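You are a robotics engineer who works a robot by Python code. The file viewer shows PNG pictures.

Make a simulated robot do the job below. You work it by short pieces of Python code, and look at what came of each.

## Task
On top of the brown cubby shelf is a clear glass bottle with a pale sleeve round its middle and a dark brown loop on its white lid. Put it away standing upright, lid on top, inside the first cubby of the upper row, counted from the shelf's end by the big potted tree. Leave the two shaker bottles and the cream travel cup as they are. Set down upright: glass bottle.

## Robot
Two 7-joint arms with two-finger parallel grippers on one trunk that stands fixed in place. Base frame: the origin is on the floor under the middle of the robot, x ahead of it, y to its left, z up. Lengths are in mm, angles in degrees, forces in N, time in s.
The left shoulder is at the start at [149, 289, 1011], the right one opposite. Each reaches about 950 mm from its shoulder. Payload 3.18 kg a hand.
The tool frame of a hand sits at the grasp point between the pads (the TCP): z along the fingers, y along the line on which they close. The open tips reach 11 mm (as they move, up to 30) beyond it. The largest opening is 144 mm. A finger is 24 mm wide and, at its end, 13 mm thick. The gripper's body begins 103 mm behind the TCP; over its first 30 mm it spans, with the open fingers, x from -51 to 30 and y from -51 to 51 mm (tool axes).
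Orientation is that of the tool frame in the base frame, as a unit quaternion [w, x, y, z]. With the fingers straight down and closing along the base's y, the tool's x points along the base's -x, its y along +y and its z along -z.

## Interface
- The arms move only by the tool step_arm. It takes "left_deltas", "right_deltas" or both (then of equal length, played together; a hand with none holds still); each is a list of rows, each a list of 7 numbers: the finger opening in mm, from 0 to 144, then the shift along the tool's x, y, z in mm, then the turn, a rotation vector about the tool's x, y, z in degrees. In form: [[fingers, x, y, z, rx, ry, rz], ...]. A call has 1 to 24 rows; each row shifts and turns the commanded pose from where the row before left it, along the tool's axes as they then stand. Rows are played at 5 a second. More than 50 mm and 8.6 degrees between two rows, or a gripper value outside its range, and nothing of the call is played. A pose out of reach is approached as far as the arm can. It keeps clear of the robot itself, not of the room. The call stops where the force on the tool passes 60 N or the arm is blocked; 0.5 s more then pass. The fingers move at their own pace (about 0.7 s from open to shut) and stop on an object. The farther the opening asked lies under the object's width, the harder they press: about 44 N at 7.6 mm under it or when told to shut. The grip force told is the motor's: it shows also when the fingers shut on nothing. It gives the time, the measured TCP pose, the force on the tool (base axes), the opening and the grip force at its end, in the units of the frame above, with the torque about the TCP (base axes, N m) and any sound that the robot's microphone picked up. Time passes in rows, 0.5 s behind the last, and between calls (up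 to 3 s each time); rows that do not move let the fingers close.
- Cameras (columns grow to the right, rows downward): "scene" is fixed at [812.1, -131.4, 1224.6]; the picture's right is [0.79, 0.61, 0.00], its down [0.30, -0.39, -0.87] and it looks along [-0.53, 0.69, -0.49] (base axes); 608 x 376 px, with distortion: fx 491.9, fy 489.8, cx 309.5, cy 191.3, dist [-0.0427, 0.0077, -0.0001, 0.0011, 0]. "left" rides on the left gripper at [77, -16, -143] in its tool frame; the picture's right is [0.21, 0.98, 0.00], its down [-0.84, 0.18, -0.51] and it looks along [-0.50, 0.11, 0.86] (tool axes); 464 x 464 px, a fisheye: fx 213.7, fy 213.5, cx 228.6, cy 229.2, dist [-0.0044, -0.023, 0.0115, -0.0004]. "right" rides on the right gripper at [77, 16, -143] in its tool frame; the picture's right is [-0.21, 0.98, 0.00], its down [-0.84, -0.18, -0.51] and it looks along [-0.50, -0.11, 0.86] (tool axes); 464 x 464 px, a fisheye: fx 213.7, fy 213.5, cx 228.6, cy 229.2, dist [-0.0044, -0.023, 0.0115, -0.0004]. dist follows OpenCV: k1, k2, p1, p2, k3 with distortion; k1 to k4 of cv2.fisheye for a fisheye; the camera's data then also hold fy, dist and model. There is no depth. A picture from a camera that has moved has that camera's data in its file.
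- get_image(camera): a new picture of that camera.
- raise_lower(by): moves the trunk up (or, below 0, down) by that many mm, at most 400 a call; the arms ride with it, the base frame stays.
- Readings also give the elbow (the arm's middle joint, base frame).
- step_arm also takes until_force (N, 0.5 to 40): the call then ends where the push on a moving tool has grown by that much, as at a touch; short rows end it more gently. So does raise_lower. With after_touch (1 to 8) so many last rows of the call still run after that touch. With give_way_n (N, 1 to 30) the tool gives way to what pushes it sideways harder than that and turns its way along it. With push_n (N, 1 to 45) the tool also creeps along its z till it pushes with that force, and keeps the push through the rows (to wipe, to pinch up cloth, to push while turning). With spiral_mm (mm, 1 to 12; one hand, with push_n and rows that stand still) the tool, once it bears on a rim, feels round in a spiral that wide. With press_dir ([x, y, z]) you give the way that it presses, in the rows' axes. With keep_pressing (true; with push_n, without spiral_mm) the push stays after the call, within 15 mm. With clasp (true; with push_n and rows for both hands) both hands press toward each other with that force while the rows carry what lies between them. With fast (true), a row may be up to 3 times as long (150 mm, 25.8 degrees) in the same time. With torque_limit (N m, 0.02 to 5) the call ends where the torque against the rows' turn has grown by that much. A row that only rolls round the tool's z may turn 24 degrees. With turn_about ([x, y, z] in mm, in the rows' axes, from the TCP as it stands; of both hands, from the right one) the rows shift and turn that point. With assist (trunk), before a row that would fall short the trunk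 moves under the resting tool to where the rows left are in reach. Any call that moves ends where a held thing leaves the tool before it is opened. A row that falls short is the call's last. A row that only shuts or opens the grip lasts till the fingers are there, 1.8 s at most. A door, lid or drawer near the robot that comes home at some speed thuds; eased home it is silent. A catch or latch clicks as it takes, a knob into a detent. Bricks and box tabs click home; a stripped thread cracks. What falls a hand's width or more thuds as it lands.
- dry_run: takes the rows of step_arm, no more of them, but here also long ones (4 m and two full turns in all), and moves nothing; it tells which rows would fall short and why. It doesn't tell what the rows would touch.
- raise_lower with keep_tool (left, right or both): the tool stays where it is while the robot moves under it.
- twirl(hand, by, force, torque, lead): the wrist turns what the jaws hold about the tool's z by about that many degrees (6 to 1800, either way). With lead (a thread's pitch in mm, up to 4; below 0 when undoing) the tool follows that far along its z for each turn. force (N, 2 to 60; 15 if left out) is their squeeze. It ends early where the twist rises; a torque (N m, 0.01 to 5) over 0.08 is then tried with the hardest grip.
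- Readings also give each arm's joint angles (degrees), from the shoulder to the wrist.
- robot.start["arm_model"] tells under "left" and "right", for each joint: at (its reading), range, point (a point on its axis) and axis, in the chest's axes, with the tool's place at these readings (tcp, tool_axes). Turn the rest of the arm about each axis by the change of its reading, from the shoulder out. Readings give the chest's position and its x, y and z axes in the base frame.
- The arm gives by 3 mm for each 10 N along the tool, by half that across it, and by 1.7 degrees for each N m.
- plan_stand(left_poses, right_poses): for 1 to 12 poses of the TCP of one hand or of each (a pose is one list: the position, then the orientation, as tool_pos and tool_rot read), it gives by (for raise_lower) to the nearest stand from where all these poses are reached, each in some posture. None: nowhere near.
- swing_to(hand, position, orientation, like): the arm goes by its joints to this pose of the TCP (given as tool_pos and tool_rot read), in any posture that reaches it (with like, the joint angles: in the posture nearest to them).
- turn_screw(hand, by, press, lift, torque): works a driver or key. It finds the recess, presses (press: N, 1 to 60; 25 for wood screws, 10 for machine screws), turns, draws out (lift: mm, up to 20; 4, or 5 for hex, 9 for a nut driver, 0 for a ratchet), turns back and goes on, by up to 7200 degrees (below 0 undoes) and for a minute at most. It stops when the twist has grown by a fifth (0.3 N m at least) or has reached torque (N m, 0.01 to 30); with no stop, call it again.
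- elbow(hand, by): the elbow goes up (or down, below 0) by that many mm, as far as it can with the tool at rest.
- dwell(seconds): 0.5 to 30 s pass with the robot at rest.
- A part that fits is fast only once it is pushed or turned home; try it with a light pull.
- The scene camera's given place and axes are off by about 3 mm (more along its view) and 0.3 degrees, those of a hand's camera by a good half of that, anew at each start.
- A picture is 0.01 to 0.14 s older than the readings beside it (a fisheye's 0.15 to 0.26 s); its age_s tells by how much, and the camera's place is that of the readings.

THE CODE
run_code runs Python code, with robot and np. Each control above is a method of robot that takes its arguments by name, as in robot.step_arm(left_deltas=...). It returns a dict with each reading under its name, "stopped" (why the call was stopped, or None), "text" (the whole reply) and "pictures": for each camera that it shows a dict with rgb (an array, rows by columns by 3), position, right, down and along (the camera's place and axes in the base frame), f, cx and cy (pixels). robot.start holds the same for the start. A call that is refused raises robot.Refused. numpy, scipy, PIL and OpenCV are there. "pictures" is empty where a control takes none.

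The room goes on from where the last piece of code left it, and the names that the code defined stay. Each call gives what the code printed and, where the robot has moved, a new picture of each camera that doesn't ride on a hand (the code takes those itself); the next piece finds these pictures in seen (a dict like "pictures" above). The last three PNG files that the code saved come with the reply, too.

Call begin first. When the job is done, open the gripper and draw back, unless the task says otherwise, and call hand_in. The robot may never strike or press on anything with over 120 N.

Request:
begin()

```text
The code runs in /workdir/runs/start0.
t: 0.0
left_tool_pos: [330.9, 495.0, 842.7]
left_tool_rot: [0.0, 0.0, 1.0, 0.0]
left_wrist_force: [-0.8, -0.3, 0.8]
left_moment: [-0.02, -0.04, 0.02]
left_finger_gap: 144.2
left_gripper_force: 0.1
left_joint angles: [-45.3, 68.0, 96.4, 142.4, 155.2, -137.0, 83.9]
left_elbow: [44.7, 639.9, 986.3]
right_tool_pos: [490.1, 67.6, 899.0]
right_tool_rot: [-0.001, 0.001, 1.0, 0.001]
right_wrist_force: [-0.2, 0.1, -0.4]
right_moment: [0.0, 0.01, -0.01]
right_finger_gap: 143.9
right_gripper_force: 0.1
right_joint angles: [137.9, 1.8, -86.8, 96.6, -107.0, 111.4, -120.6]
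right_elbow: [497.7, -267.5, 1132.9]
trunk travel left (down, up): [-100.0, 269.0]
chest position: [132.4, -0.4, 1020.0]
chest axes: [[0.8747, 0.0, -0.4846], [0.0, 1.0, 0.0], [0.4846, 0.0, 0.8747]]
at 0 s; pictures: scene
```

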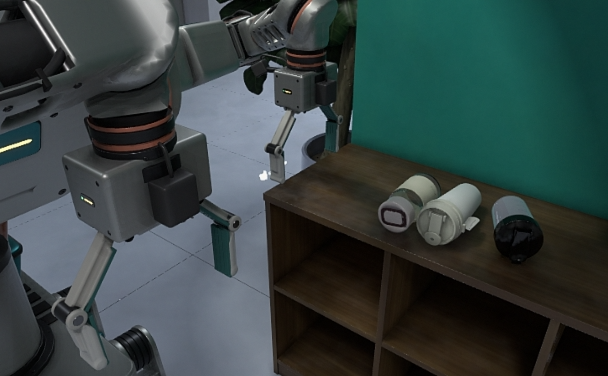

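```python
from PIL import Image
import cv2, json
print(robot.start.keys())
for k,v in robot.start.items():
    if k!='pictures': print(k, v)
def save(p,name,s=2):
    im=Image.fromarray(p['rgb']); im=im.resize((im.width*s,im.height*s),Image.LANCZOS); im.save(name)
P={}
for c in ['scene','left','right']:
    r=robot.get_image(camera=c)
    print(r.keys())
    p=r['pictures'][c]; P[c]=p
    print({k:v for k,v in p.items() if k!='rgb'})
    save(p,c+'.png')
```

```text
dict_keys(['stopped', 'text', 't', 'left_tool_pos', 'left_tool_rot', 'left_wrist_force', 'left_moment', 'left_finger_gap', 'left_gripper_force', 'left_joint angles', 'left_elbow', 'right_tool_pos', 'right_tool_rot', 'right_wrist_force', 'right_moment', 'right_finger_gap', 'right_gripper_force', 'right_joint angles', 'right_elbow', 'trunk travel left (down, up)', 'chest position', 'chest axes', 'pictures', 'arm_model'])
stopped None
text t: 0.0
left_tool_pos: [330.9, 495.0, 842.7]
left_tool_rot: [0.0, 0.0, 1.0, 0.0]
left_wrist_force: [-0.8, -0.3, 0.8]
left_moment: [-0.02, -0.04, 0.02]
left_finger_gap: 144.2
left_gripper_force: 0.1
left_joint angles: [-45.3, 68.0, 96.4, 142.4, 155.2, -137.0, 83.9]
left_elbow: [44.7, 639.9, 986.3]
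right_tool_pos: [490.1, 67.6, 899.0]
right_tool_rot: [-0.001, 0.001, 1.0, 0.001]
right_wrist_force: [-0.2, 0.1, -0.4]
right_moment: [0.0, 0.01, -0.01]
right_finger_gap: 143.9
right_gripper_force: 0.1
right_joint angles: [137.9, 1.8, -86.8, 96.6, -107.0, 111.4, -120.6]
right_elbow: [497.7, -267.5, 1132.9]
trunk travel left (down, up): [-100.0, 269.0]
chest position: [132.4, -0.4, 1020.0]
chest axes: [[0.8747, 0.0, -0.4846], [0.0, 1.0, 0.0], [0.4846, 0.0, 0.8747]]
t 0.0
left_tool_pos [330.9, 495.0, 842.7]
left_tool_rot [0.0, 0.0, 1.0, 0.0]
left_wrist_force [-0.8, -0.3, 0.8]
left_moment [-0.02, -0.04, 0.02]
left_finger_gap 144.2
left_gripper_force 0.1
left_joint angles [-45.3, 68.0, 96.4, 142.4, 155.2, -137.0, 83.9]
left_elbow [44.7, 639.9, 986.3]
right_tool_pos [490.1, 67.6, 899.0]
right_tool_rot [-0.001, 0.001, 1.0, 0.001]
right_wrist_force [-0.2, 0.1, -0.4]
right_moment [0.0, 0.01, -0.01]
right_finger_gap 143.9
right_gripper_force 0.1
right_joint angles [137.9, 1.8, -86.8, 96.6, -107.0, 111.4, -120.6]
right_elbow [497.7, -267.5, 1132.9]
trunk travel left (down, up) [-100.0, 269.0]
chest position [132.4, -0.4, 1020.0]
chest axes [[0.8747, 0.0, -0.4846], [0.0, 1.0, 0.0], [0.4846, 0.0, 0.8747]]
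arm_model {'left': {'at': [-45.32, 68.02, 96.45, 142.41, 155.16, -136.97, 83.87], 'range': [[-66.0, 170.0], [-23.0, 147.0], [-147.0, 147.0], [2.0, 144.0], [-164.0, 164.0], [-164.0, 164.0], [-172.0, 172.0]], 'point': [[20.0, 215.6, 0.0], [20.0, 288.6, 0.0], [-9.0, 389.8, -28.7], [-58.8, 637.7, -73.1], [10.8, 610.0, 10.1], [139.3, 494.0, 159.2], [166.0, 494.0, 111.1]], 'axis': [[0.0, -1.0, 0.0], [0.7032, 0.0, -0.711], [0.2662, -0.9273, 0.2632], [0.7728, 0.042, -0.6333], [-0.5624, 0.5079, -0.6525], [-0.9956, -0.0919, 0.0199], [-0.4849, 0.0001, 0.8746]], 'slides': [False, False, False, False, False, False, False], 'tcp': [261.0, 494.0, -60.3], 'tool_axes': [[-0.8746, 0.0006, -0.4849], [0.0006, 1.0, 0.0002], [0.4849, -0.0001, -0.8746]]}, 'right': {'at': [137.93, 1.85, -86.84, 96.62, -106.97, 111.42, -120.61], 'range': [[-66.0, 170.0], [-23.0, 147.0], [-147.0, 147.0], [2.0, 144.0], [-164.0, 164.0], [-164.0, 164.0], [-172.0, 172.0]], 'point': [[20.0, -215.6, 0.0], [20.0, -288.6, 0.0], [93.1, -292.1, 81.0], [263.2, -269.1, 272.0], [273.6, -159.5, 292.5], [251.5, 67.8, 286.8], [278.1, 67.9, 238.7]], 'axis': [[0.0, -1.0, 0.0], [0.7423, 0.0, -0.6701], [0.6697, -0.0322, 0.7419], [-0.7424, -0.0551, 0.6677], [-0.0964, 0.995, -0.0251], [-0.4098, 0.4429, -0.7975], [0.4837, 0.001, -0.8752]], 'slides': [False, False, False, False, False, False, False], 'tcp': [372.9, 68.1, 67.1], 'tool_axes': [[-0.8752, 0.0019, -0.4837], [0.0012, 1.0, 0.0018], [0.4837, 0.001, -0.8752]]}}
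dict_keys(['stopped', 'text', 'taken', 'pictures'])
{'position': array([ 812.1, -131.4, 1224.6]), 'right': array([0.7945, 0.6073, 0.    ]), 'down': array([ 0.2997, -0.3921, -0.8698]), 'along': array([-0.5282,  0.691 , -0.4935]), 'f': 491.9, 'cx': 309.5, 'cy': 191.3, 'fy': 489.8, 'dist': array([-0.0427,  0.0077, -0.0001,  0.0011,  0.    ]), 'model': 'radial', 'age_s': 0.02}
dict_keys(['stopped', 'text', 'taken', 'pictures'])
{'position': array([255.2, 478.5, 983.6]), 'right': array([-2.073e-01,  9.783e-01, -3.000e-04]), 'down': array([0.8429, 0.1789, 0.5075]), 'along': array([ 0.4965,  0.1049, -0.8617]), 'f': 213.7, 'cx': 228.6, 'cy': 229.2, 'fy': 213.5, 'dist': array([-0.0044, -0.023 ,  0.0115, -0.0004]), 'model': 'fisheye', 'age_s': 0.231}
dict_keys(['stopped', 'text', 'taken', 'pictures'])
{'position': array([ 414. ,   84.9, 1041.5]), 'right': array([0.2087, 0.978 , 0.    ]), 'down': array([ 0.8436, -0.1799,  0.5058]), 'along': array([ 0.4947, -0.1055, -0.8626]), 'f': 213.7, 'cx': 228.6, 'cy': 229.2, 'fy': 213.5, 'dist': array([-0.0044, -0.023 ,  0.0115, -0.0004]), 'model': 'fisheye', 'age_s': 0.167}
at 0 s; pictures: scene.png, left.png, right.png
```

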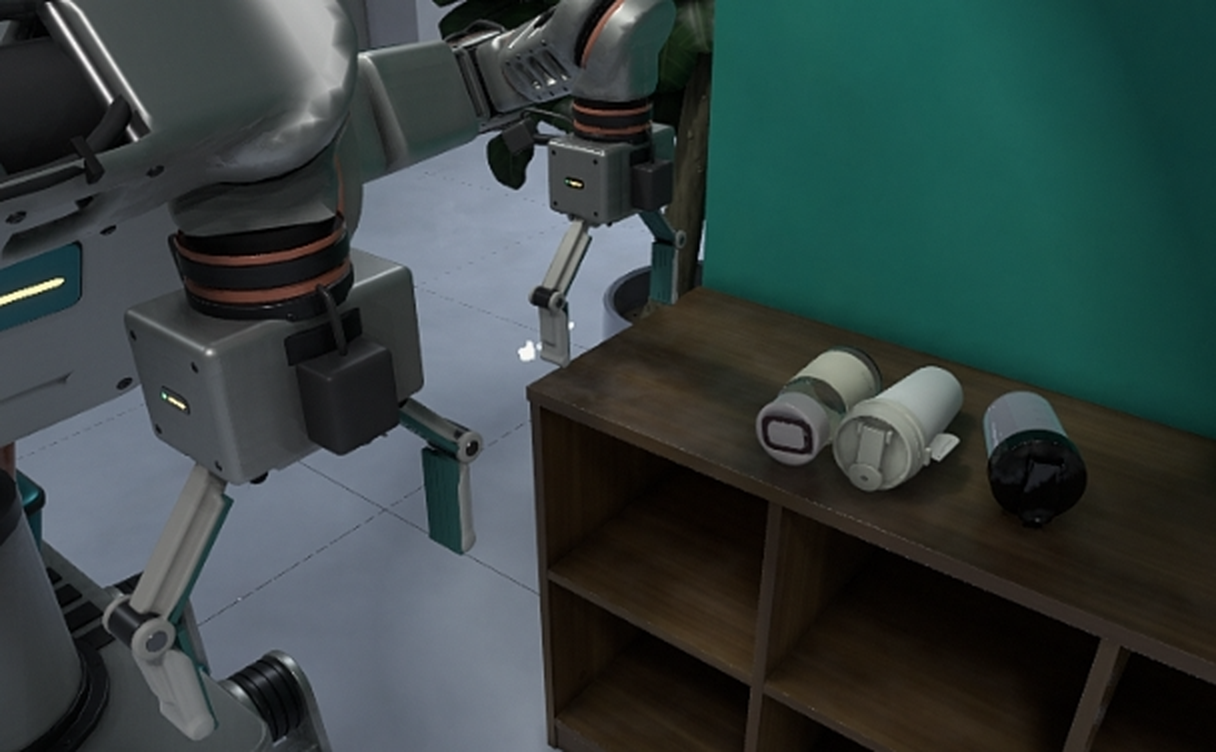

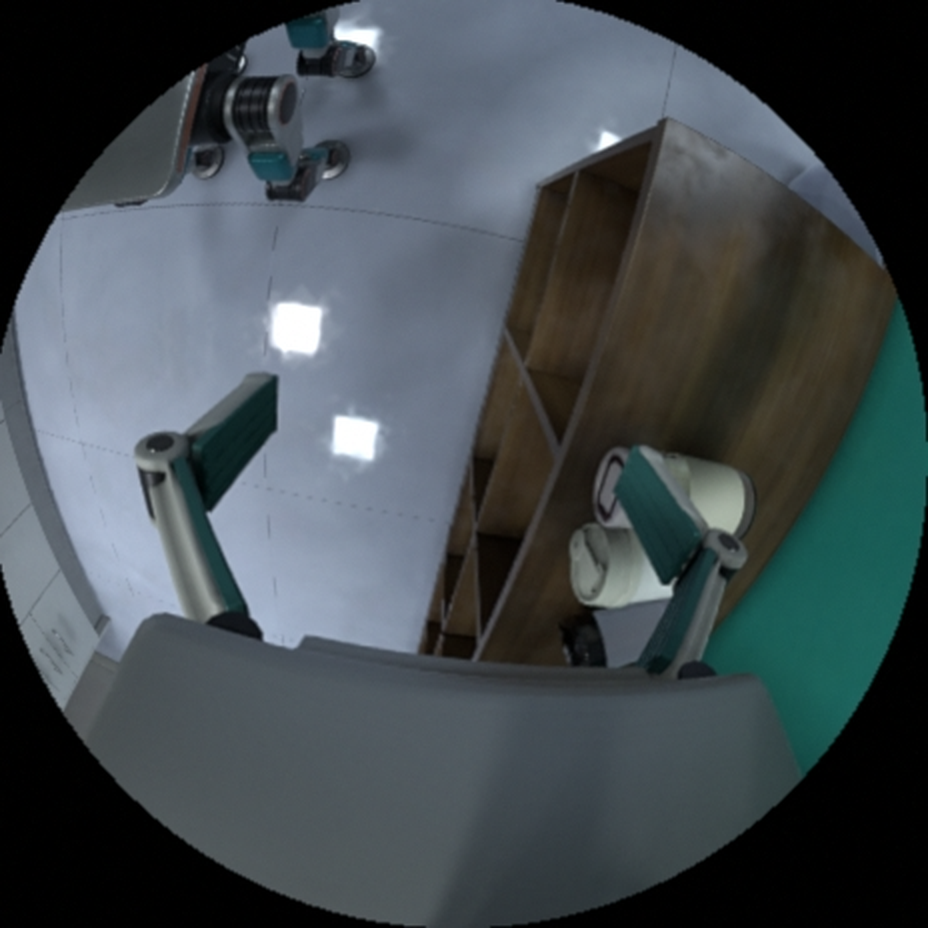

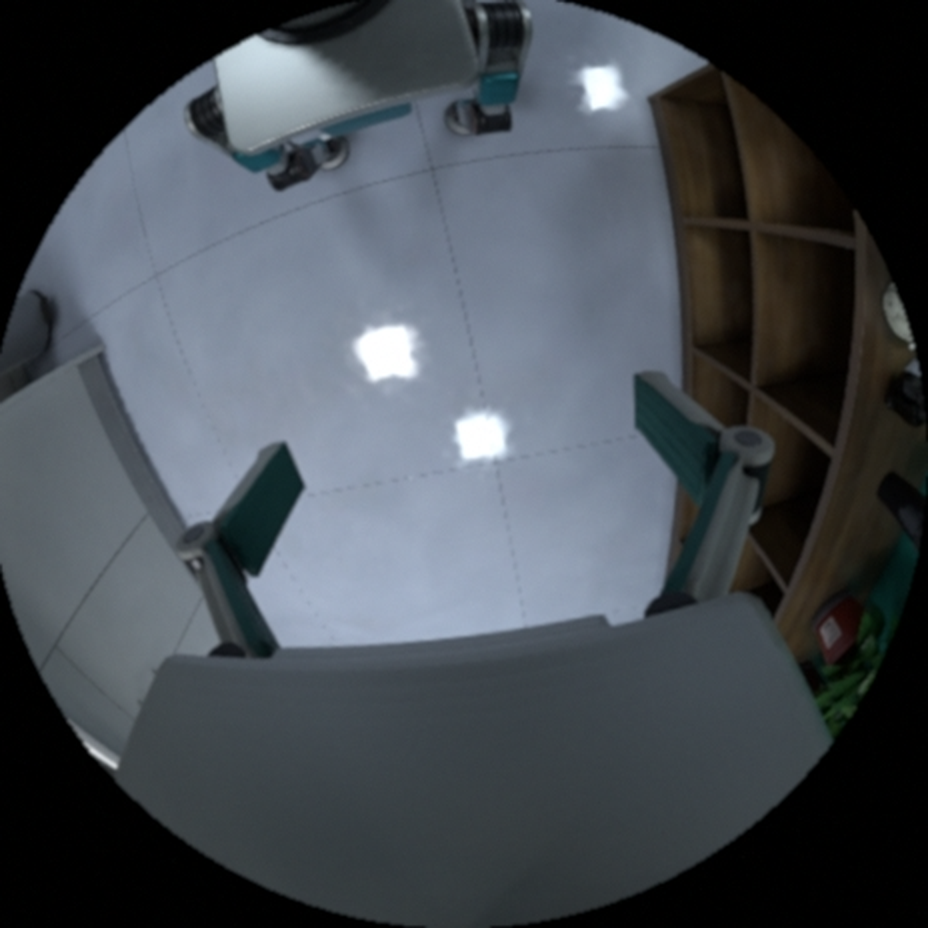

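```python
from scipy.spatial.transform import Rotation as Rot
np.set_printoptions(precision=2,suppress=True,linewidth=150)
def Kof(p): return np.array([[p['f'],0,p['cx']],[0,p['fy'],p['cy']],[0,0,1.]])
def Rof(p): return np.stack([p['right'],p['down'],p['along']],1)
def ray(p,u,v):
    pt=np.array([[[u,v]]],float)
    if p['model']=='fisheye':
        x=(u-p['cx'])/p['f']; y=(v-p['cy'])/p['fy']; td=np.hypot(x,y); t=td; k=p['dist']
        for i in range(20):
            t=td/(1+k[0]*t**2+k[1]*t**4+k[2]*t**6+k[3]*t**8)
        d=np.array([np.sin(t)*x/td,np.sin(t)*y/td,np.cos(t)])
    else:
        n=cv2.undistortPoints(pt,Kof(p),np.array(p['dist'],float))[0,0]; d=np.array([n[0],n[1],1])
    d=Rof(p)@d
    return np.array(p['position'],float), d/np.linalg.norm(d)
def proj(p,X):
    X=np.atleast_2d(np.array(X,float)); c=(X-p['position'])@Rof(p)
    if p['model']=='fisheye':
        r=np.hypot(c[:,0],c[:,1])+1e-9; t=np.arctan2(r,c[:,2]); k=p['dist']
        td=t*(1+k[0]*t**2+k[1]*t**4+k[2]*t**6+k[3]*t**8)
        return np.stack([p['cx']+p['f']*td*c[:,0]/r,p['cy']+p['fy']*td*c[:,1]/r],1)
    return cv2.projectPoints(c,np.zeros(3),np.zeros(3),Kof(p),np.array(p['dist'],float))[0][:,0]
def tri(obs):
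    A=np.zeros((3,3));b=np.zeros(3);rs=[]
    for p,u,v in obs:
        o,d=ray(p,u,v); M=np.eye(3)-np.outer(d,d); A+=M;b+=M@o; rs.append((o,M))
    X=np.linalg.solve(A,b)
    return X,[round(float(np.linalg.norm(M@(X-o))),1) for o,M in rs]
def onplane(p,u,v,ax,val):
    o,d=ray(p,u,v); return o+d*(val-o[ax])/d[ax]
S,L,Rr=P['scene'],P['left'],P['right']
print('top front corner',tri([(S,527/2,388/2),(L,665/2,118/2)]))
print('divider1 top',tri([(S,775/2,503/2),(L,558/2,455/2),(Rr,855/2,241/2)]))
print('divider1 mid',tri([(S,757/2,686/2),(L,525/2,367/2),(Rr,752/2,226/2)]))
print('end mid',tri([(S,547/2,573/2),(L,578/2,170/2)]))
print('bottom', tri([(L,538/2,186/2),(Rr,650/2,98/2),(S,550/2,750/2)]))
print('lid', tri([(S,786/2,433/2),(L,608/2,487/2)]))
print('back corner',onplane(S,702/2,287/2,2,700))
def crop(p,box,s,name):
    im=Image.fromarray(p['rgb']).crop(box); im=im.resize((im.width*s,im.height*s),Image.BICUBIC); im.save(name)
crop(S,(360,150,560,280),6,'c1.png')
```

```text
top front corner (array([ 96.59, 622.7 , 630.53]), [1.1, 1.1])
divider1 top (array([440.57, 621.59, 615.61]), [2.2, 1.5, 1.8])
divider1 mid (array([440.05, 626.74, 344.09]), [3.2, 2.2, 4.8])
end mid (array([113.94, 624.82, 346.62]), [1.8, 1.8])
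bottom (array([103.32, 629.56,  -8.52]), [1.4, 9.7, 9.2])
lid (array([430.1 , 653.  , 680.32]), [1.2, 1.2])
back corner [182.42 870.79 700.  ]
at 0 s; pictures: c1.png
```

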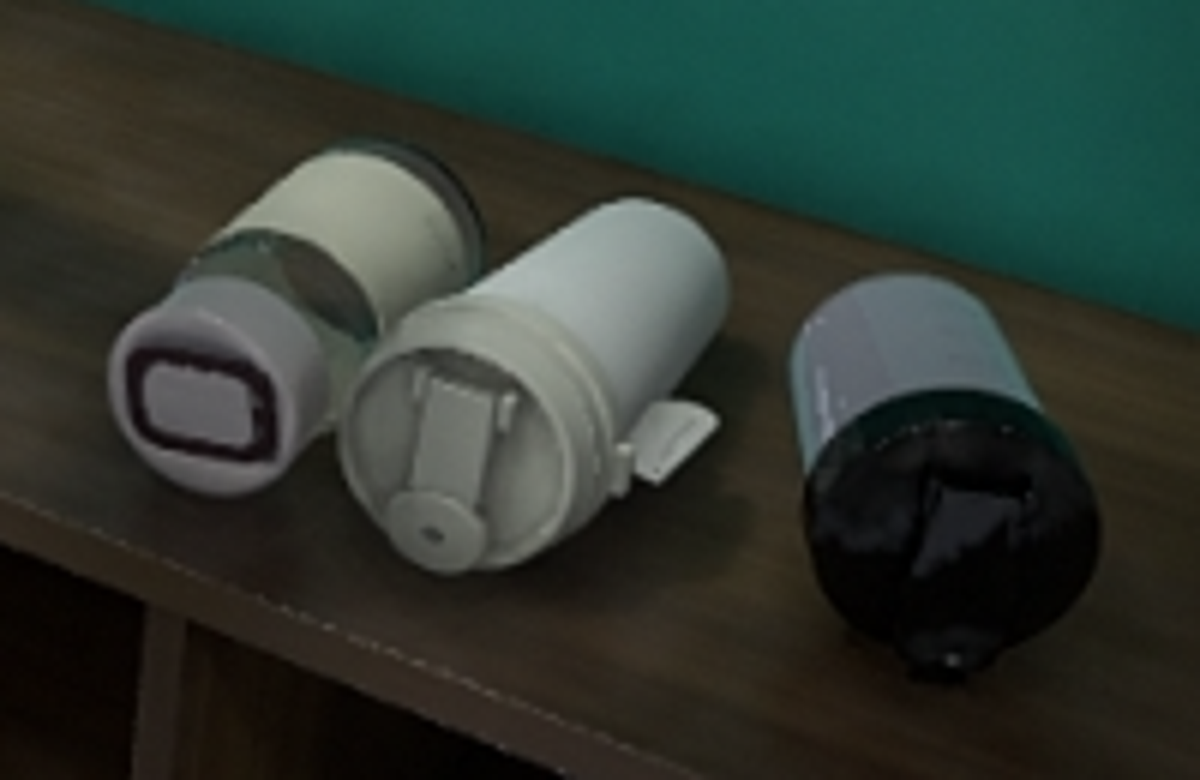

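```python
last=dict(robot.start)
def q2R(q): return Rot.from_quat([q[1],q[2],q[3],q[0]]).as_matrix()
def R2q(R):
    q=Rot.from_matrix(R).as_quat(); return [float(q[3]),float(q[0]),float(q[1]),float(q[2])]
def pose(h='left'): return np.array(last[h+'_tool_pos'],float), q2R(last[h+'_tool_rot'])
def upd(r):
    for k,v in r.items():
        if k not in('pictures',): last[k]=v
    return r
def show(h='left'):
    p,R=pose(h)
    print('stopped',last.get('stopped'),'| pos',p,'x',R[:,0],'z',R[:,2],'F',last[h+'_wrist_force'],'M',last[h+'_moment'],'gap',last[h+'_finger_gap'],'gf',last[h+'_gripper_force'],'\n   q',last[h+'_joint angles'],'elbow',last[h+'_elbow'])
def mkR(z,x):
    z=np.array(z,float);z/=np.linalg.norm(z);x=np.array(x,float);x-=z*(x@z);x/=np.linalg.norm(x)
    return np.stack([x,np.cross(z,x),z],1)
def rows_to(p0,R0,p1,R1,g,step=30,astep=6,n=None):
    p1=np.array(p1,float)
    rv=Rot.from_matrix(R0.T@R1).as_rotvec()
    if n is None: n=max(1,int(np.ceil(max(np.linalg.norm(p1-p0)/step,np.degrees(np.linalg.norm(rv))/astep))))
    rows=[];R=R0.copy()
    for i in range(n):
        d=R.T@((p1-p0)/n)
        rows.append([float(g)]+[float(a) for a in d]+[float(a) for a in np.degrees(rv/n)])
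        R=R@Rot.from_rotvec(rv/n).as_matrix()
    return rows
def go(p1,R1=None,g=None,h='left',step=30,astep=6,**kw):
    p0,R0=pose(h)
    if R1 is None: R1=R0
    if g is None: g=G[h]
    G[h]=g
    rows=rows_to(p0,R0,p1,R1,g,step,astep)
    for i in range(0,len(rows),24):
        r=upd(robot.step_arm(**{h+'_deltas':rows[i:i+24]},**kw))
        if r['stopped']: print(r['text']);break
    show(h); return r
def dry(p1,R1=None,h='left',n=None):
    p0,R0=pose(h)
    if R1 is None: R1=R0
    rows=rows_to(p0,R0,p1,R1,G[h],40,8,n)
    if len(rows)>24: rows=rows_to(p0,R0,p1,R1,G[h],n=24)
    r=robot.dry_run(**{h+'_deltas':rows}); print(r['text']); return r
G={'left':144,'right':144}
def pic(c,name=None,s=2):
    p=robot.get_image(camera=c)['pictures'][c]
    if name: save(p,name,s)
    return p
AM=robot.start['arm_model']
def fk(q,h='left',chest=None):
    m=AM[h]; 
    cp=np.array(last['chest position']) if chest is None else chest[0]
    CA=np.array(last['chest axes']).T if chest is None else chest[1]
    R=np.eye(3);t=np.zeros(3);pts=[]
    for i in range(7):
        a=np.array(m['axis'][i]);a/=np.linalg.norm(a);pt=np.array(m['point'][i])
        pts.append(cp+CA@(R@pt+t))
        Ri=Rot.from_rotvec(a*np.radians(q[i]-m['at'][i])).as_matrix()
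        t=t+R@(pt-Ri@pt);R=R@Ri
    return cp+CA@(R@np.array(m['tcp'])+t), CA@R@np.array(m['tool_axes']).T, np.array(pts)
print(fk(last['left_joint angles']))
Rg=mkR([0,0,-1],[0,-1,0])
r=dry([400,660,850],Rg)
print(r.keys())
r=dry([400,660,850],pose()[1])
```

```text
(array([331.27, 493.58, 840.62]), array([[-1.,  0., -0.],
       [ 0.,  1., -0.],
       [ 0., -0., -1.]]), array([[ 149.89,  215.2 , 1010.31],
       [ 149.89,  288.2 , 1010.31],
       [ 110.59,  389.39,  999.23],
       [  45.45,  637.26,  984.46],
       [ 146.67,  609.62, 1023.47],
       [ 331.4 ,  493.73, 1091.59],
       [ 331.4 ,  493.7 , 1036.58]]))
every row is in reach
dict_keys(['stopped', 'text', 'every row is in reach', 'pictures'])
every row is in reach
at 0 s; pictures: scene
```

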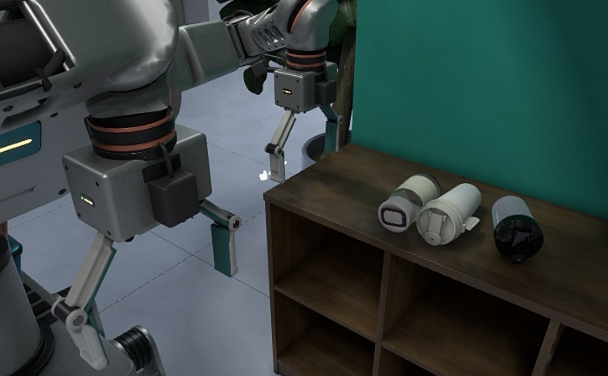

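```python
print('back corner',onplane(S,702/2,287/2,2,631), onplane(S,1215/2,437/2,2,631), 'front', onplane(S,1215/2,680/2,2,631))
go([410,700,850],Rg)
L1=pic('left','l1.png')
```

```text
back corner [  99.6  1002.61  631.  ] [ 786.27 1008.4   631.  ] front [853.95 603.67 631.  ]
stopped None | pos [410.4 697.8 849.8] x [ 0. -1.  0.] z [ 0. -0. -1.] F [-0.5, -0.3, -0.1] M [0.02, -0.01, 0.0] gap 144.2 gf 0.1 
   q [-51.4, 75.9, 96.8, 101.0, 141.3, -135.3, 137.6] elbow [89.8, 646.0, 1005.8]
at 4 s; pictures: scene, l1.png
```

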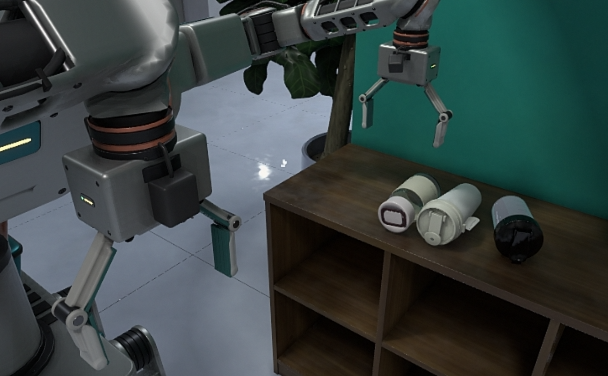

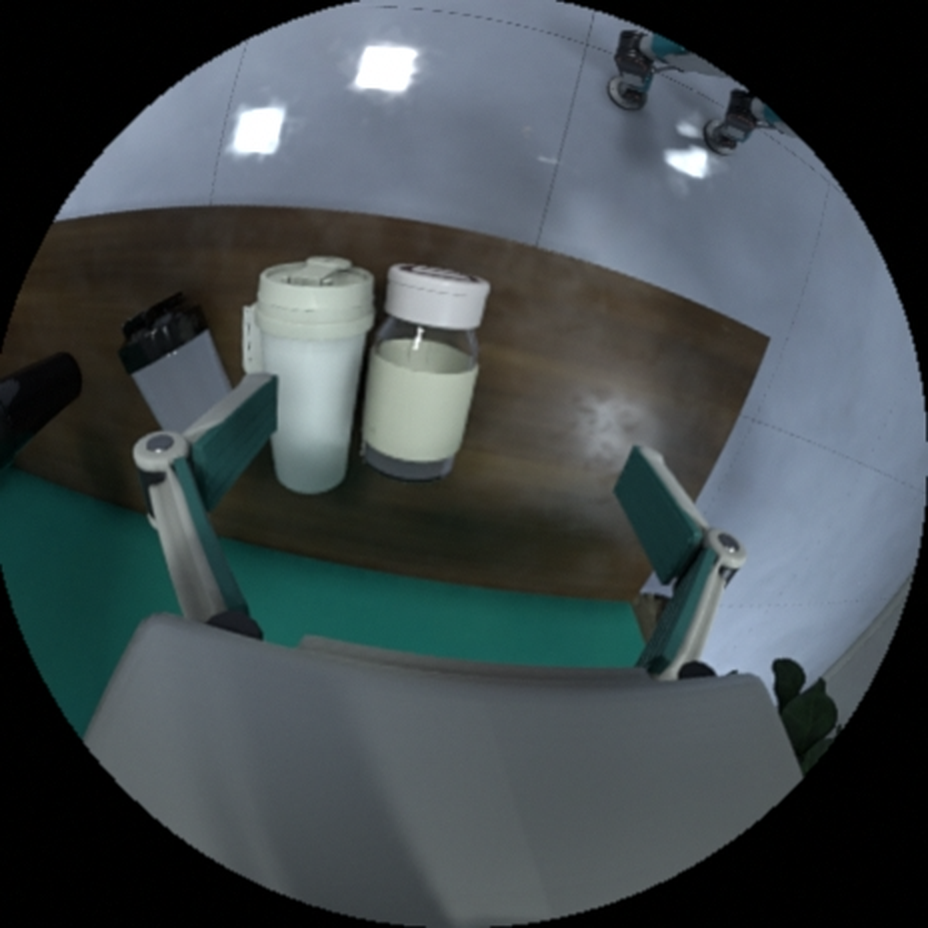

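```python
def rect(p,ax,val,r0,r1,s=4,name='r.png',grid=20,gain=1.0):
    a=np.arange(r0[0],r0[1],1/s); b=np.arange(r1[1],r1[0],-1/s)
    A,B=np.meshgrid(a,b); X=np.zeros((A.size,3)); o=[i for i in range(3) if i!=ax]
    X[:,o[0]]=A.ravel();X[:,o[1]]=B.ravel();X[:,ax]=val
    uv=proj(p,X).astype(np.float32).reshape(A.shape+(2,))
    im=cv2.remap(p['rgb'],uv[...,0],uv[...,1],cv2.INTER_CUBIC)
    if gain!=1: im=np.clip(255*(im/255.)**(1/gain),0,255).astype(np.uint8)
    im=np.ascontiguousarray(im); ov=im.copy()
    for x in range(int(np.ceil(r0[0]/grid)*grid),int(r0[1]),grid):
        u=int((x-r0[0])*s); cv2.line(ov,(u,0),(u,im.shape[0]),(255,255,0),1); cv2.putText(im,str(x),(u+2,12),0,0.4,(255,80,80),1)
    for y in range(int(np.ceil(r1[0]/grid)*grid),int(r1[1]),grid):
        v=int((r1[1]-y)*s); cv2.line(ov,(0,v),(im.shape[1],v),(255,255,0),1); cv2.putText(im,str(y),(2,v-2),0,0.4,(255,80,80),1)
    im=cv2.addWeighted(im,0.75,ov,0.25,0)
    Image.fromarray(im).save(name); return im
rect(L1,2,674,(330,630),(610,910),3,'r1.png')
go([470,820,850],Rg)
L2=pic('left','l2.png')
rect(L2,2,674,(330,630),(610,910),3,'r2.png');
```

```text
stopped None | pos [469.1 820.4 849.7] x [ 0.   -1.    0.01] z [-0.   -0.01 -1.  ] F [0.1, -0.1, 0.5] M [0.02, 0.0, -0.02] gap 144.2 gf 0.1 
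   q [-47.4, 91.7, 91.6, 63.3, 131.4, -131.4, 112.1] elbow [190.4, 649.6, 1022.5]
at 5 s; pictures: scene, r1.png, l2.png, r2.png
```

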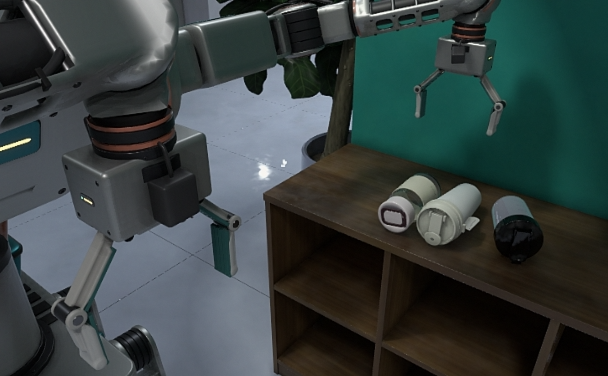

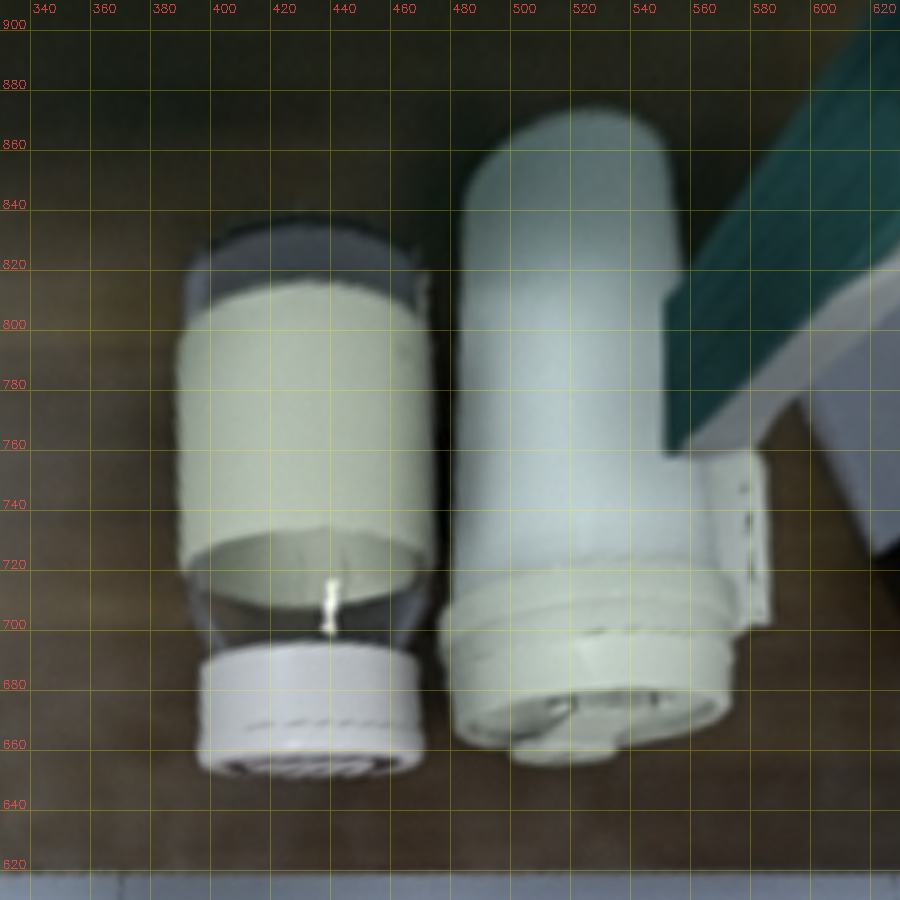

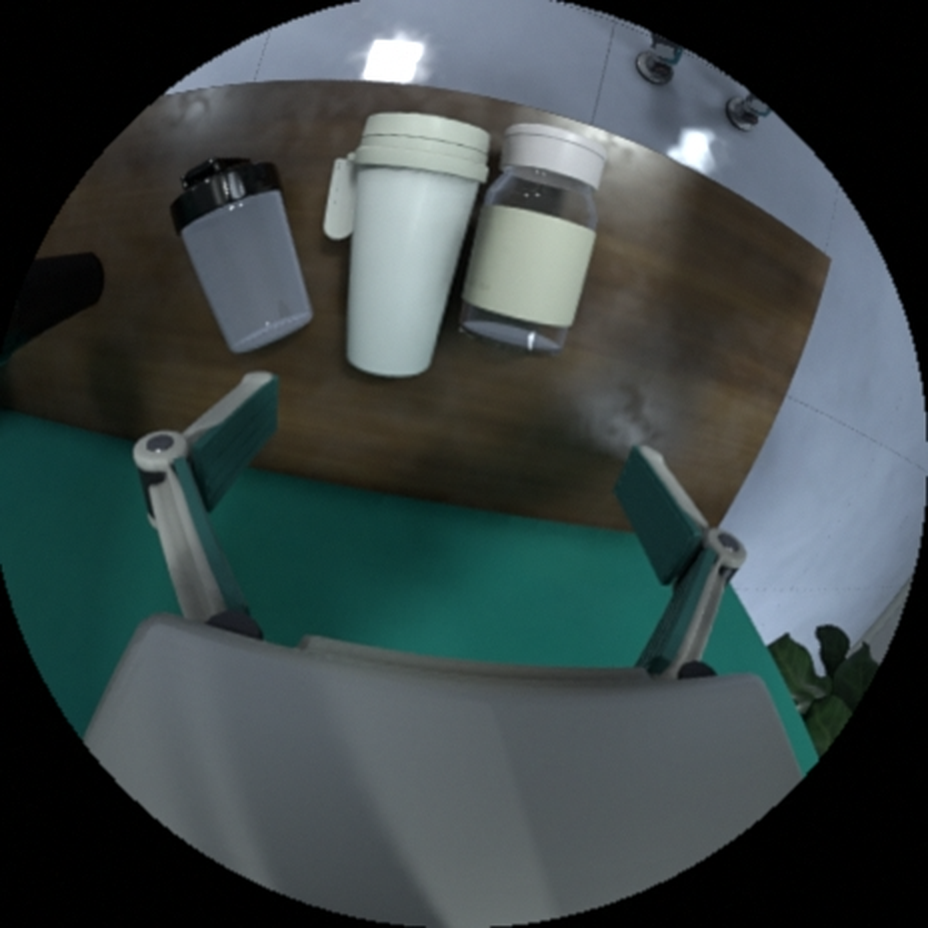

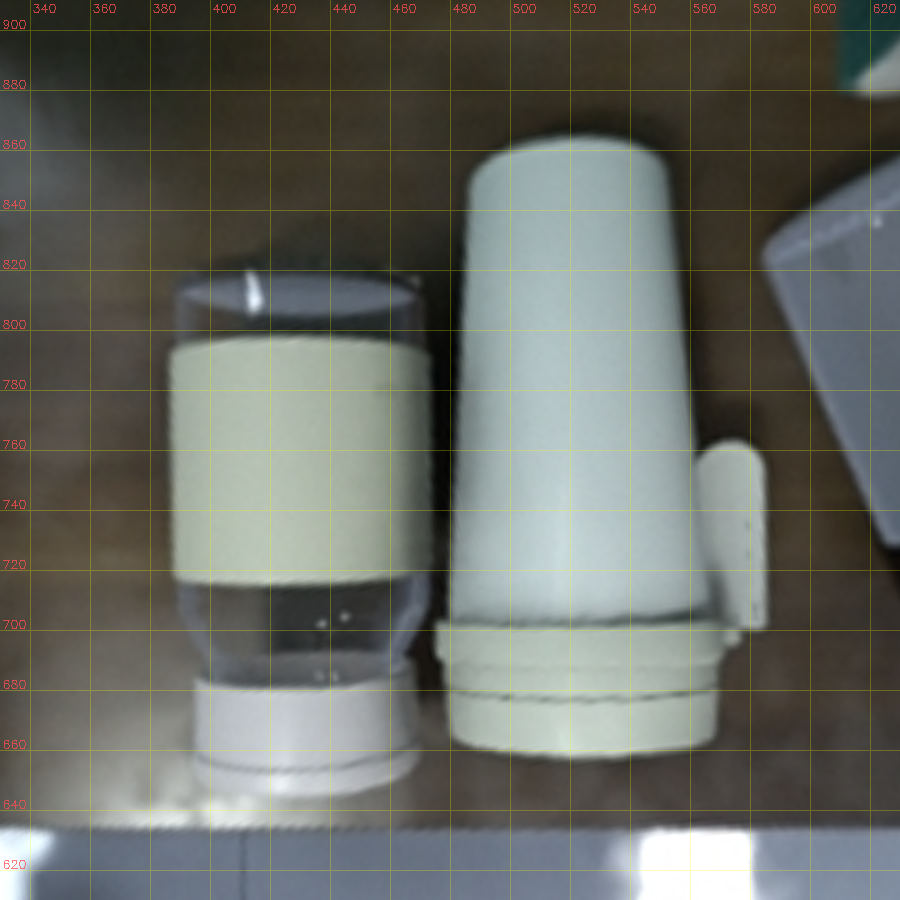

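```python
def Rt(phi,alpha=0):
    ph=np.radians(phi);al=np.radians(alpha)
    z=np.array([np.sin(ph)*np.cos(al),np.sin(al),-np.cos(ph)*np.cos(al)])
    return mkR(z,[0,-1,0])
C=np.array([431,765,674.])
R32=Rt(32)
dry(C-150*R32[:,2],R32)
go(C-150*R32[:,2],R32,g=96)
robot.dwell(seconds=0.5)
L3=pic('left','l3.png'); pose3=pose()
S3=pic('scene'); crop(S3,(300,40,500,260),5,'s3.png')
```

```text
every row is in reach
stopped None | pos [351.9 766.8 799.4] x [-0.01 -1.   -0.01] z [ 0.53  0.   -0.85] F [-0.3, 0.0, 0.0] M [0.0, 0.03, -0.06] gap 96.5 gf 0.2 
   q [-29.5, 47.9, 84.2, 103.8, 119.8, -100.9, 92.4] elbow [-37.3, 581.5, 894.3]
at 8 s; pictures: scene, l3.png, s3.png
```

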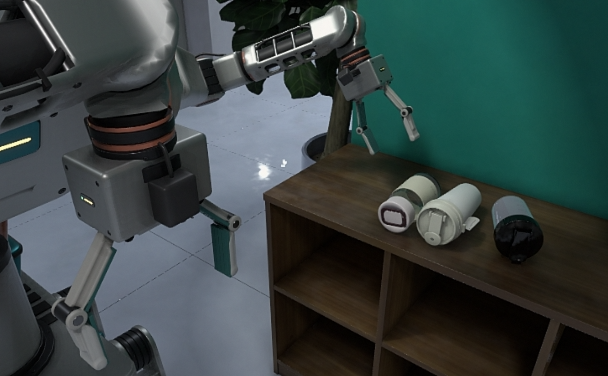

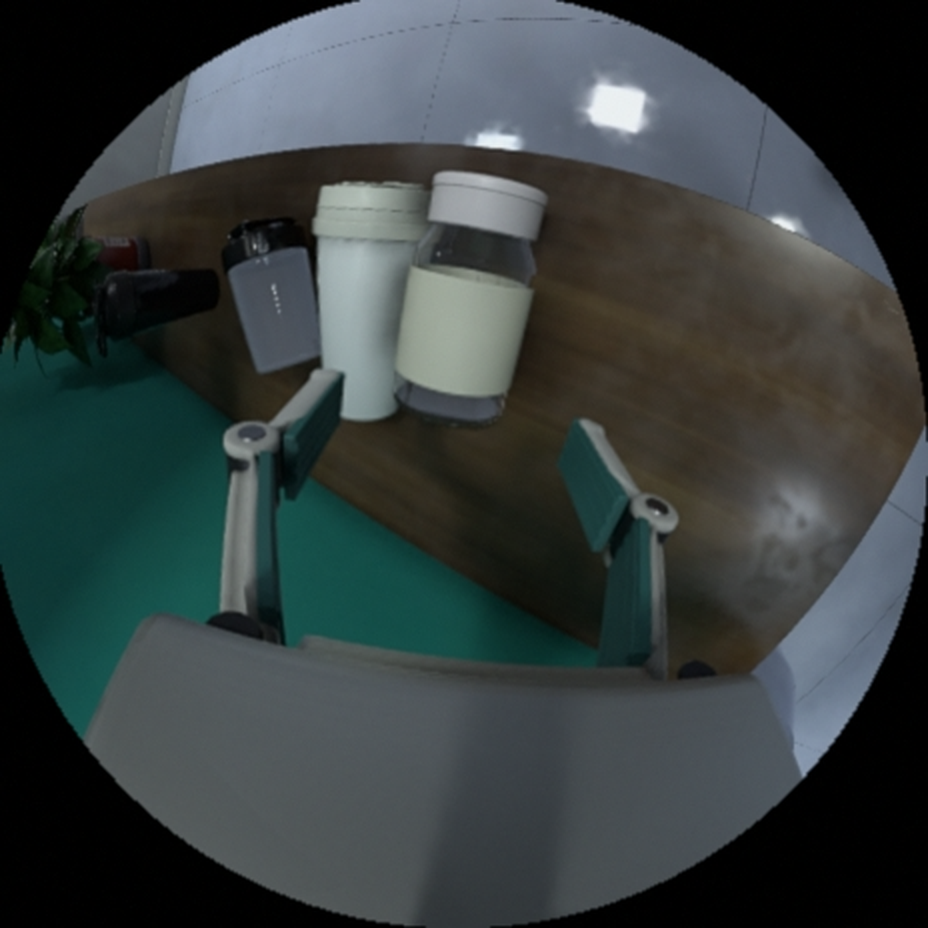

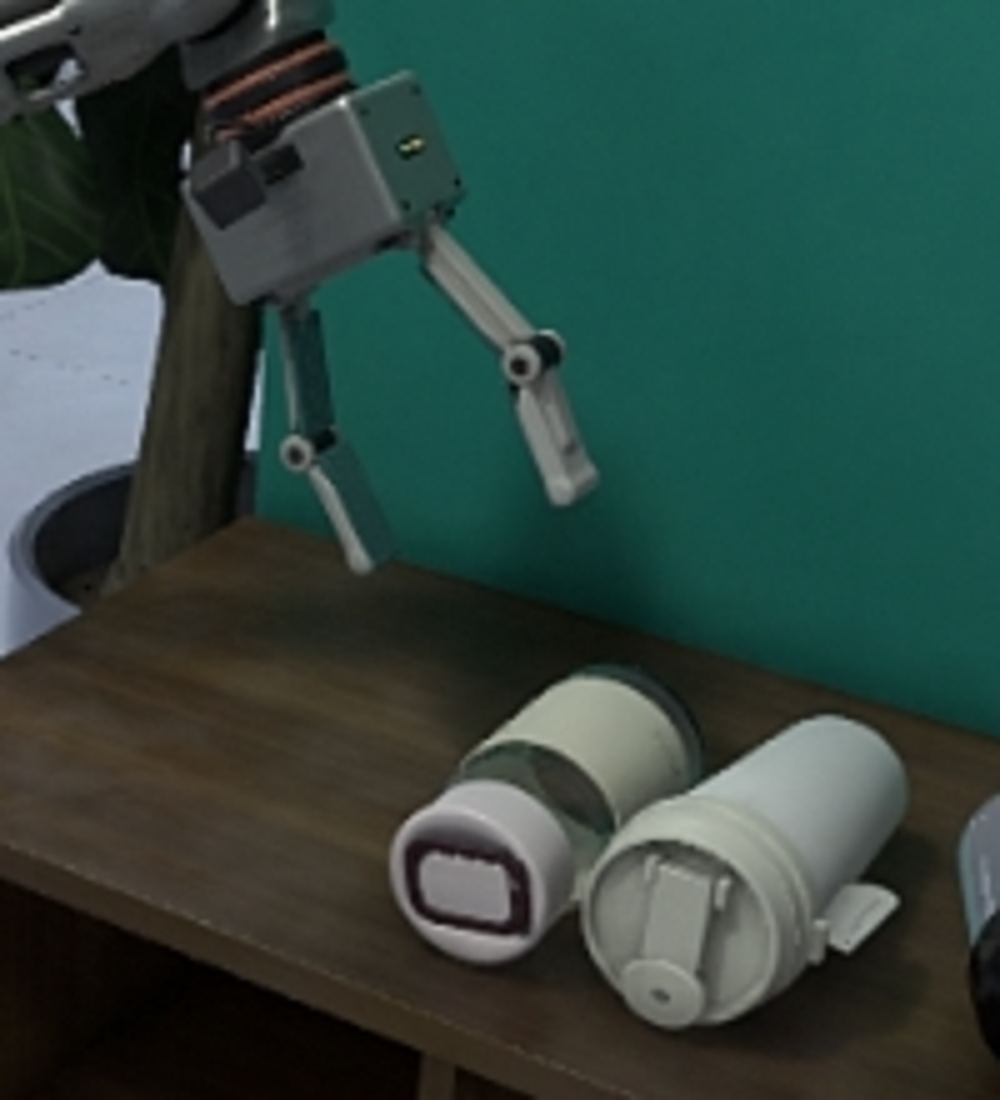

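```python
def toolcam(p,ps):
    q=dict(p); t,R=ps
    q['position']=R.T@(p['position']-t)
    for k in('right','down','along'): q[k]=R.T@p[k]
    return q
T3=toolcam(L3,pose3); print(T3['position'])
rect(T3,0,12,(-90,90),(-70,50),6,'t3.png',grid=10)
# edge profile in plane y=const: angle of rays
def prof(p,y,z=674,x0=360,x1=600):
    xs=np.arange(x0,x1,0.25); out=[]
    for dy in (-4,-2,0,2,4):
        X=np.stack([xs,np.full_like(xs,y+dy),np.full_like(xs,z)],1)
        uv=proj(p,X).astype(np.float32)
        out.append(cv2.remap(p['rgb'].astype(np.float32),uv[None,:,0].copy(),uv[None,:,1].copy(),cv2.INTER_CUBIC)[0])
    return xs,np.mean(out,0)
from scipy.signal import find_peaks
for nm,p in (('L1',L1),('L2',L2),('L3',L3)):
    for y in (740,765,785):
        xs,v=prof(p,y); g=np.linalg.norm(np.gradient(cv2.GaussianBlur(v,(1,9),2),axis=0),axis=1)
        pk,_=find_peaks(g,height=1.5,distance=10)
        print(nm,p['position'],y,[(xs[i],round(float(g[i]),1)) for i in pk])
rect(L3,2,674,(330,630),(610,910),3,'r3.png');
```

```text
[  75.1   -17.07 -142.62]
L1 [427.5 622.3 992.6] 740 [(np.float64(389.75), 12.9), (np.float64(463.0), 2.0), (np.float64(474.5), 10.3), (np.float64(480.75), 10.8), (np.float64(489.0), 3.0), (np.float64(564.5), 2.2), (np.float64(567.75), 1.7), (np.float64(578.25), 3.8), (np.float64(580.75), 5.4), (np.float64(585.25), 15.1)]
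L1 [427.5 622.3 992.6] 765 [(np.float64(389.0), 12.2), (np.float64(464.25), 1.8), (np.float64(474.0), 10.8), (np.float64(481.75), 11.6), (np.float64(491.0), 2.6), (np.float64(494.5), 2.1), (np.float64(550.5), 11.5), (np.float64(557.75), 3.2), (np.float64(561.5), 2.7), (np.float64(585.0), 5.5)]
L1 [427.5 622.3 992.6] 785 [(np.float64(389.0), 10.8), (np.float64(461.75), 1.6), (np.float64(464.75), 1.6), (np.float64(468.75), 2.7), (np.float64(473.75), 9.6), (np.float64(482.5), 11.4), (np.float64(491.25), 2.1), (np.float64(494.75), 2.0), (np.float64(551.0), 14.2), (np.float64(579.25), 2.8), (np.float64(583.0), 3.2)]
L2 [486.8 745.9 992.7] 740 [(np.float64(387.25), 14.0), (np.float64(465.0), 3.3), (np.float64(473.75), 8.4), (np.float64(481.0), 15.8), (np.float64(486.0), 2.2), (np.float64(488.75), 2.3), (np.float64(556.5), 1.7), (np.float64(560.5), 2.7), (np.float64(563.75), 2.7), (np.float64(568.0), 1.7), (np.float64(584.75), 18.8)]
L2 [486.8 745.9 992.7] 765 [(np.float64(386.75), 13.2), (np.float64(463.75), 2.7), (np.float64(466.5), 3.1), (np.float64(473.5), 8.5), (np.float64(482.0), 13.5), (np.float64(489.25), 2.3), (np.float64(554.75), 1.9), (np.float64(561.25), 12.6), (np.float64(566.0), 3.0), (np.float64(569.75), 3.1), (np.float64(579.25), 3.5)]
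L2 [486.8 745.9 992.7] 785 [(np.float64(386.75), 13.7), (np.float64(455.0), 1.6), (np.float64(458.75), 1.7), (np.float64(467.0), 3.1), (np.float64(473.5), 9.2), (np.float64(483.0), 14.4), (np.float64(491.0), 2.1), (np.float64(553.75), 2.3), (np.float64(558.75), 12.8), (np.float64(566.75), 1.8), (np.float64(598.75), 5.2)]
L3 [289.7 690.9 928.4] 740 [(np.float64(387.75), 9.0), (np.float64(485.75), 6.1), (np.float64(500.0), 1.7), (np.float64(590.5), 10.2), (np.float64(598.75), 3.6)]
L3 [289.7 690.9 928.4] 765 [(np.float64(387.75), 8.6), (np.float64(485.75), 5.8), (np.float64(583.75), 10.2), (np.float64(591.0), 4.3)]
L3 [289.7 690.9 928.4] 785 [(np.float64(387.75), 7.8), (np.float64(484.75), 4.4), (np.float64(579.5), 6.0), (np.float64(585.0), 1.8)]
at 8 s; pictures: t3.png, r3.png
```

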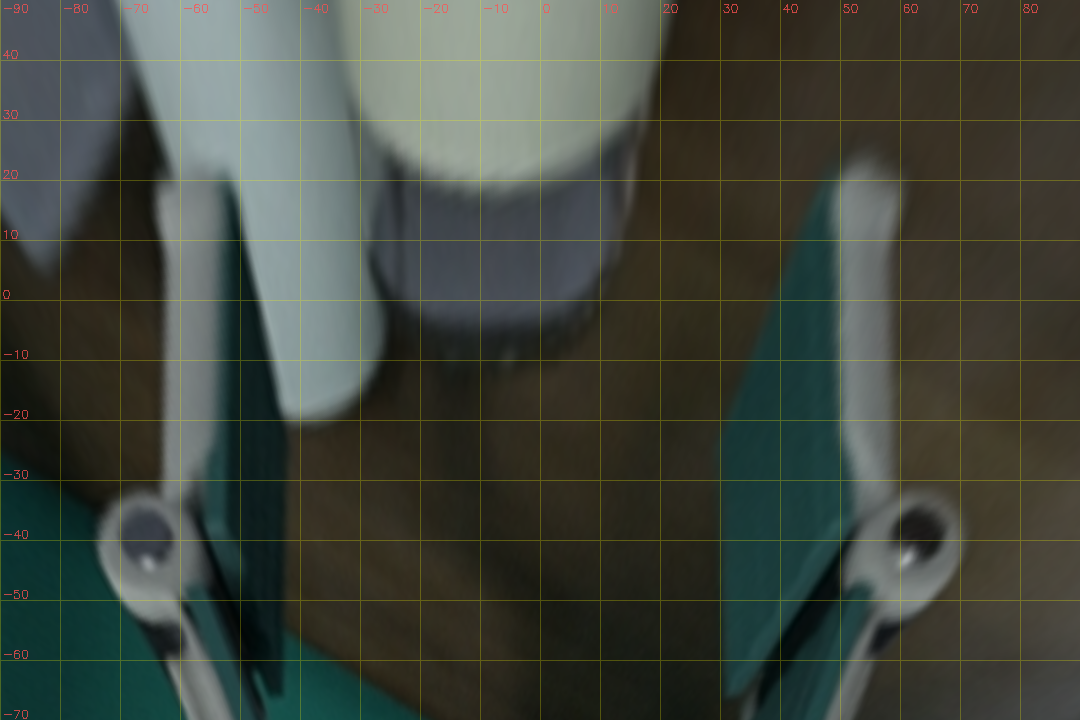

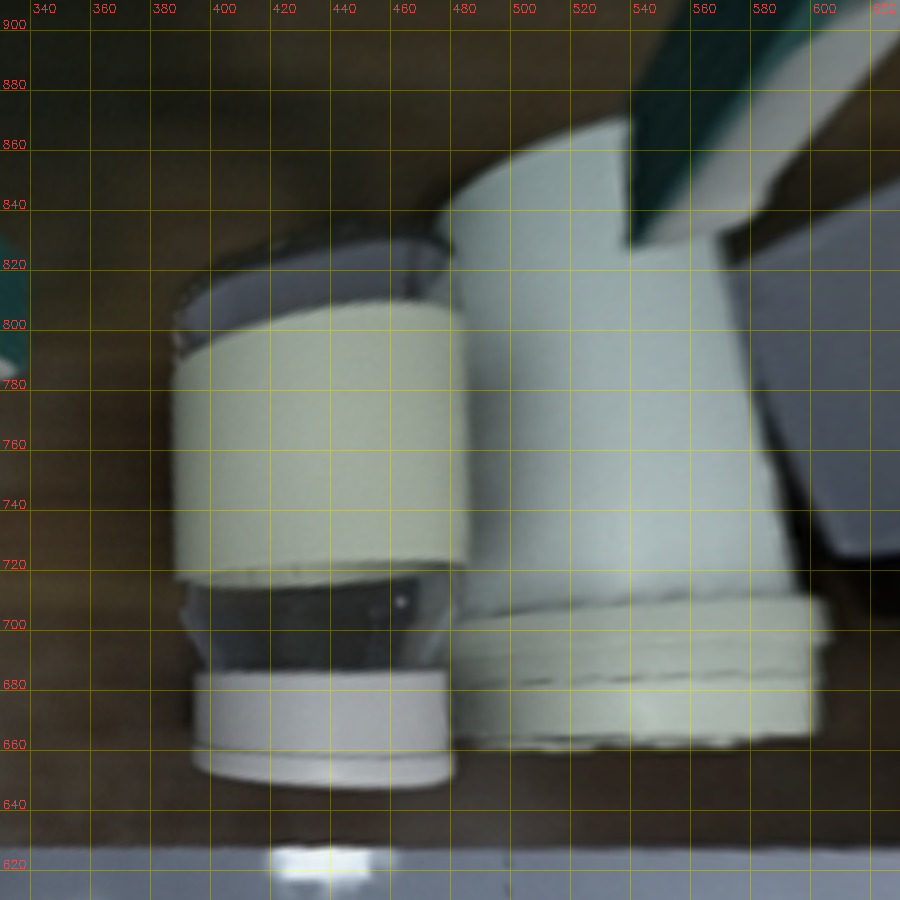

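```python
from scipy.optimize import least_squares
def fitc(obs,x0):
    def f(v):
        r=[]
        for p,x in obs:
            o=p['position'][[0,2]]; d=np.array([x,674.])-o; d/=np.linalg.norm(d)
            w=v[:2]-o; r.append(abs(d[0]*w[1]-d[1]*w[0])-v[2])
        return r
    s=least_squares(f,x0); return s.x,s.fun
print('bottle',fitc([(L1,389),(L1,474),(L2,386.75),(L2,473.5),(L3,387.75),(L3,485.75)],[431,674,43]))
print('cup765',fitc([(L1,481.75),(L2,482),(L2,561.25),(L3,583.75)],[521,674,40]))
print('cup740',fitc([(L1,480.75),(L2,481),(L2,563.75),(L3,590.5)],[521,674,40]))
# predicted lowest corner
p,R=pose(); print(R)
go([310,765,710],R32)
```

```text
bottle (array([431.47, 676.23,  41.83]), array([ 0.07, -0.07,  0.17,  0.25, -0.23, -0.2 ]))
cup765 (array([520.7 , 677.18,  38.8 ]), array([ 0.14, -0.15, -0.04,  0.05]))
cup740 (array([521.  , 679.85,  40.29]), array([ 0.38, -0.4 , -0.11,  0.12]))
[[-0.01 -0.85  0.53]
 [-1.    0.01  0.  ]
 [-0.01 -0.53 -0.85]]
stopped None | pos [310.  764.2 709.9] x [ 0. -1. -0.] z [ 0.53  0.   -0.85] F [0.5, -0.1, 0.5] M [0.0, -0.01, -0.02] gap 96.5 gf 0.1 
   q [-23.9, 38.0, 75.7, 103.3, 112.1, -96.5, 81.7] elbow [-58.0, 537.3, 841.9]
at 9 s; pictures: scene
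```

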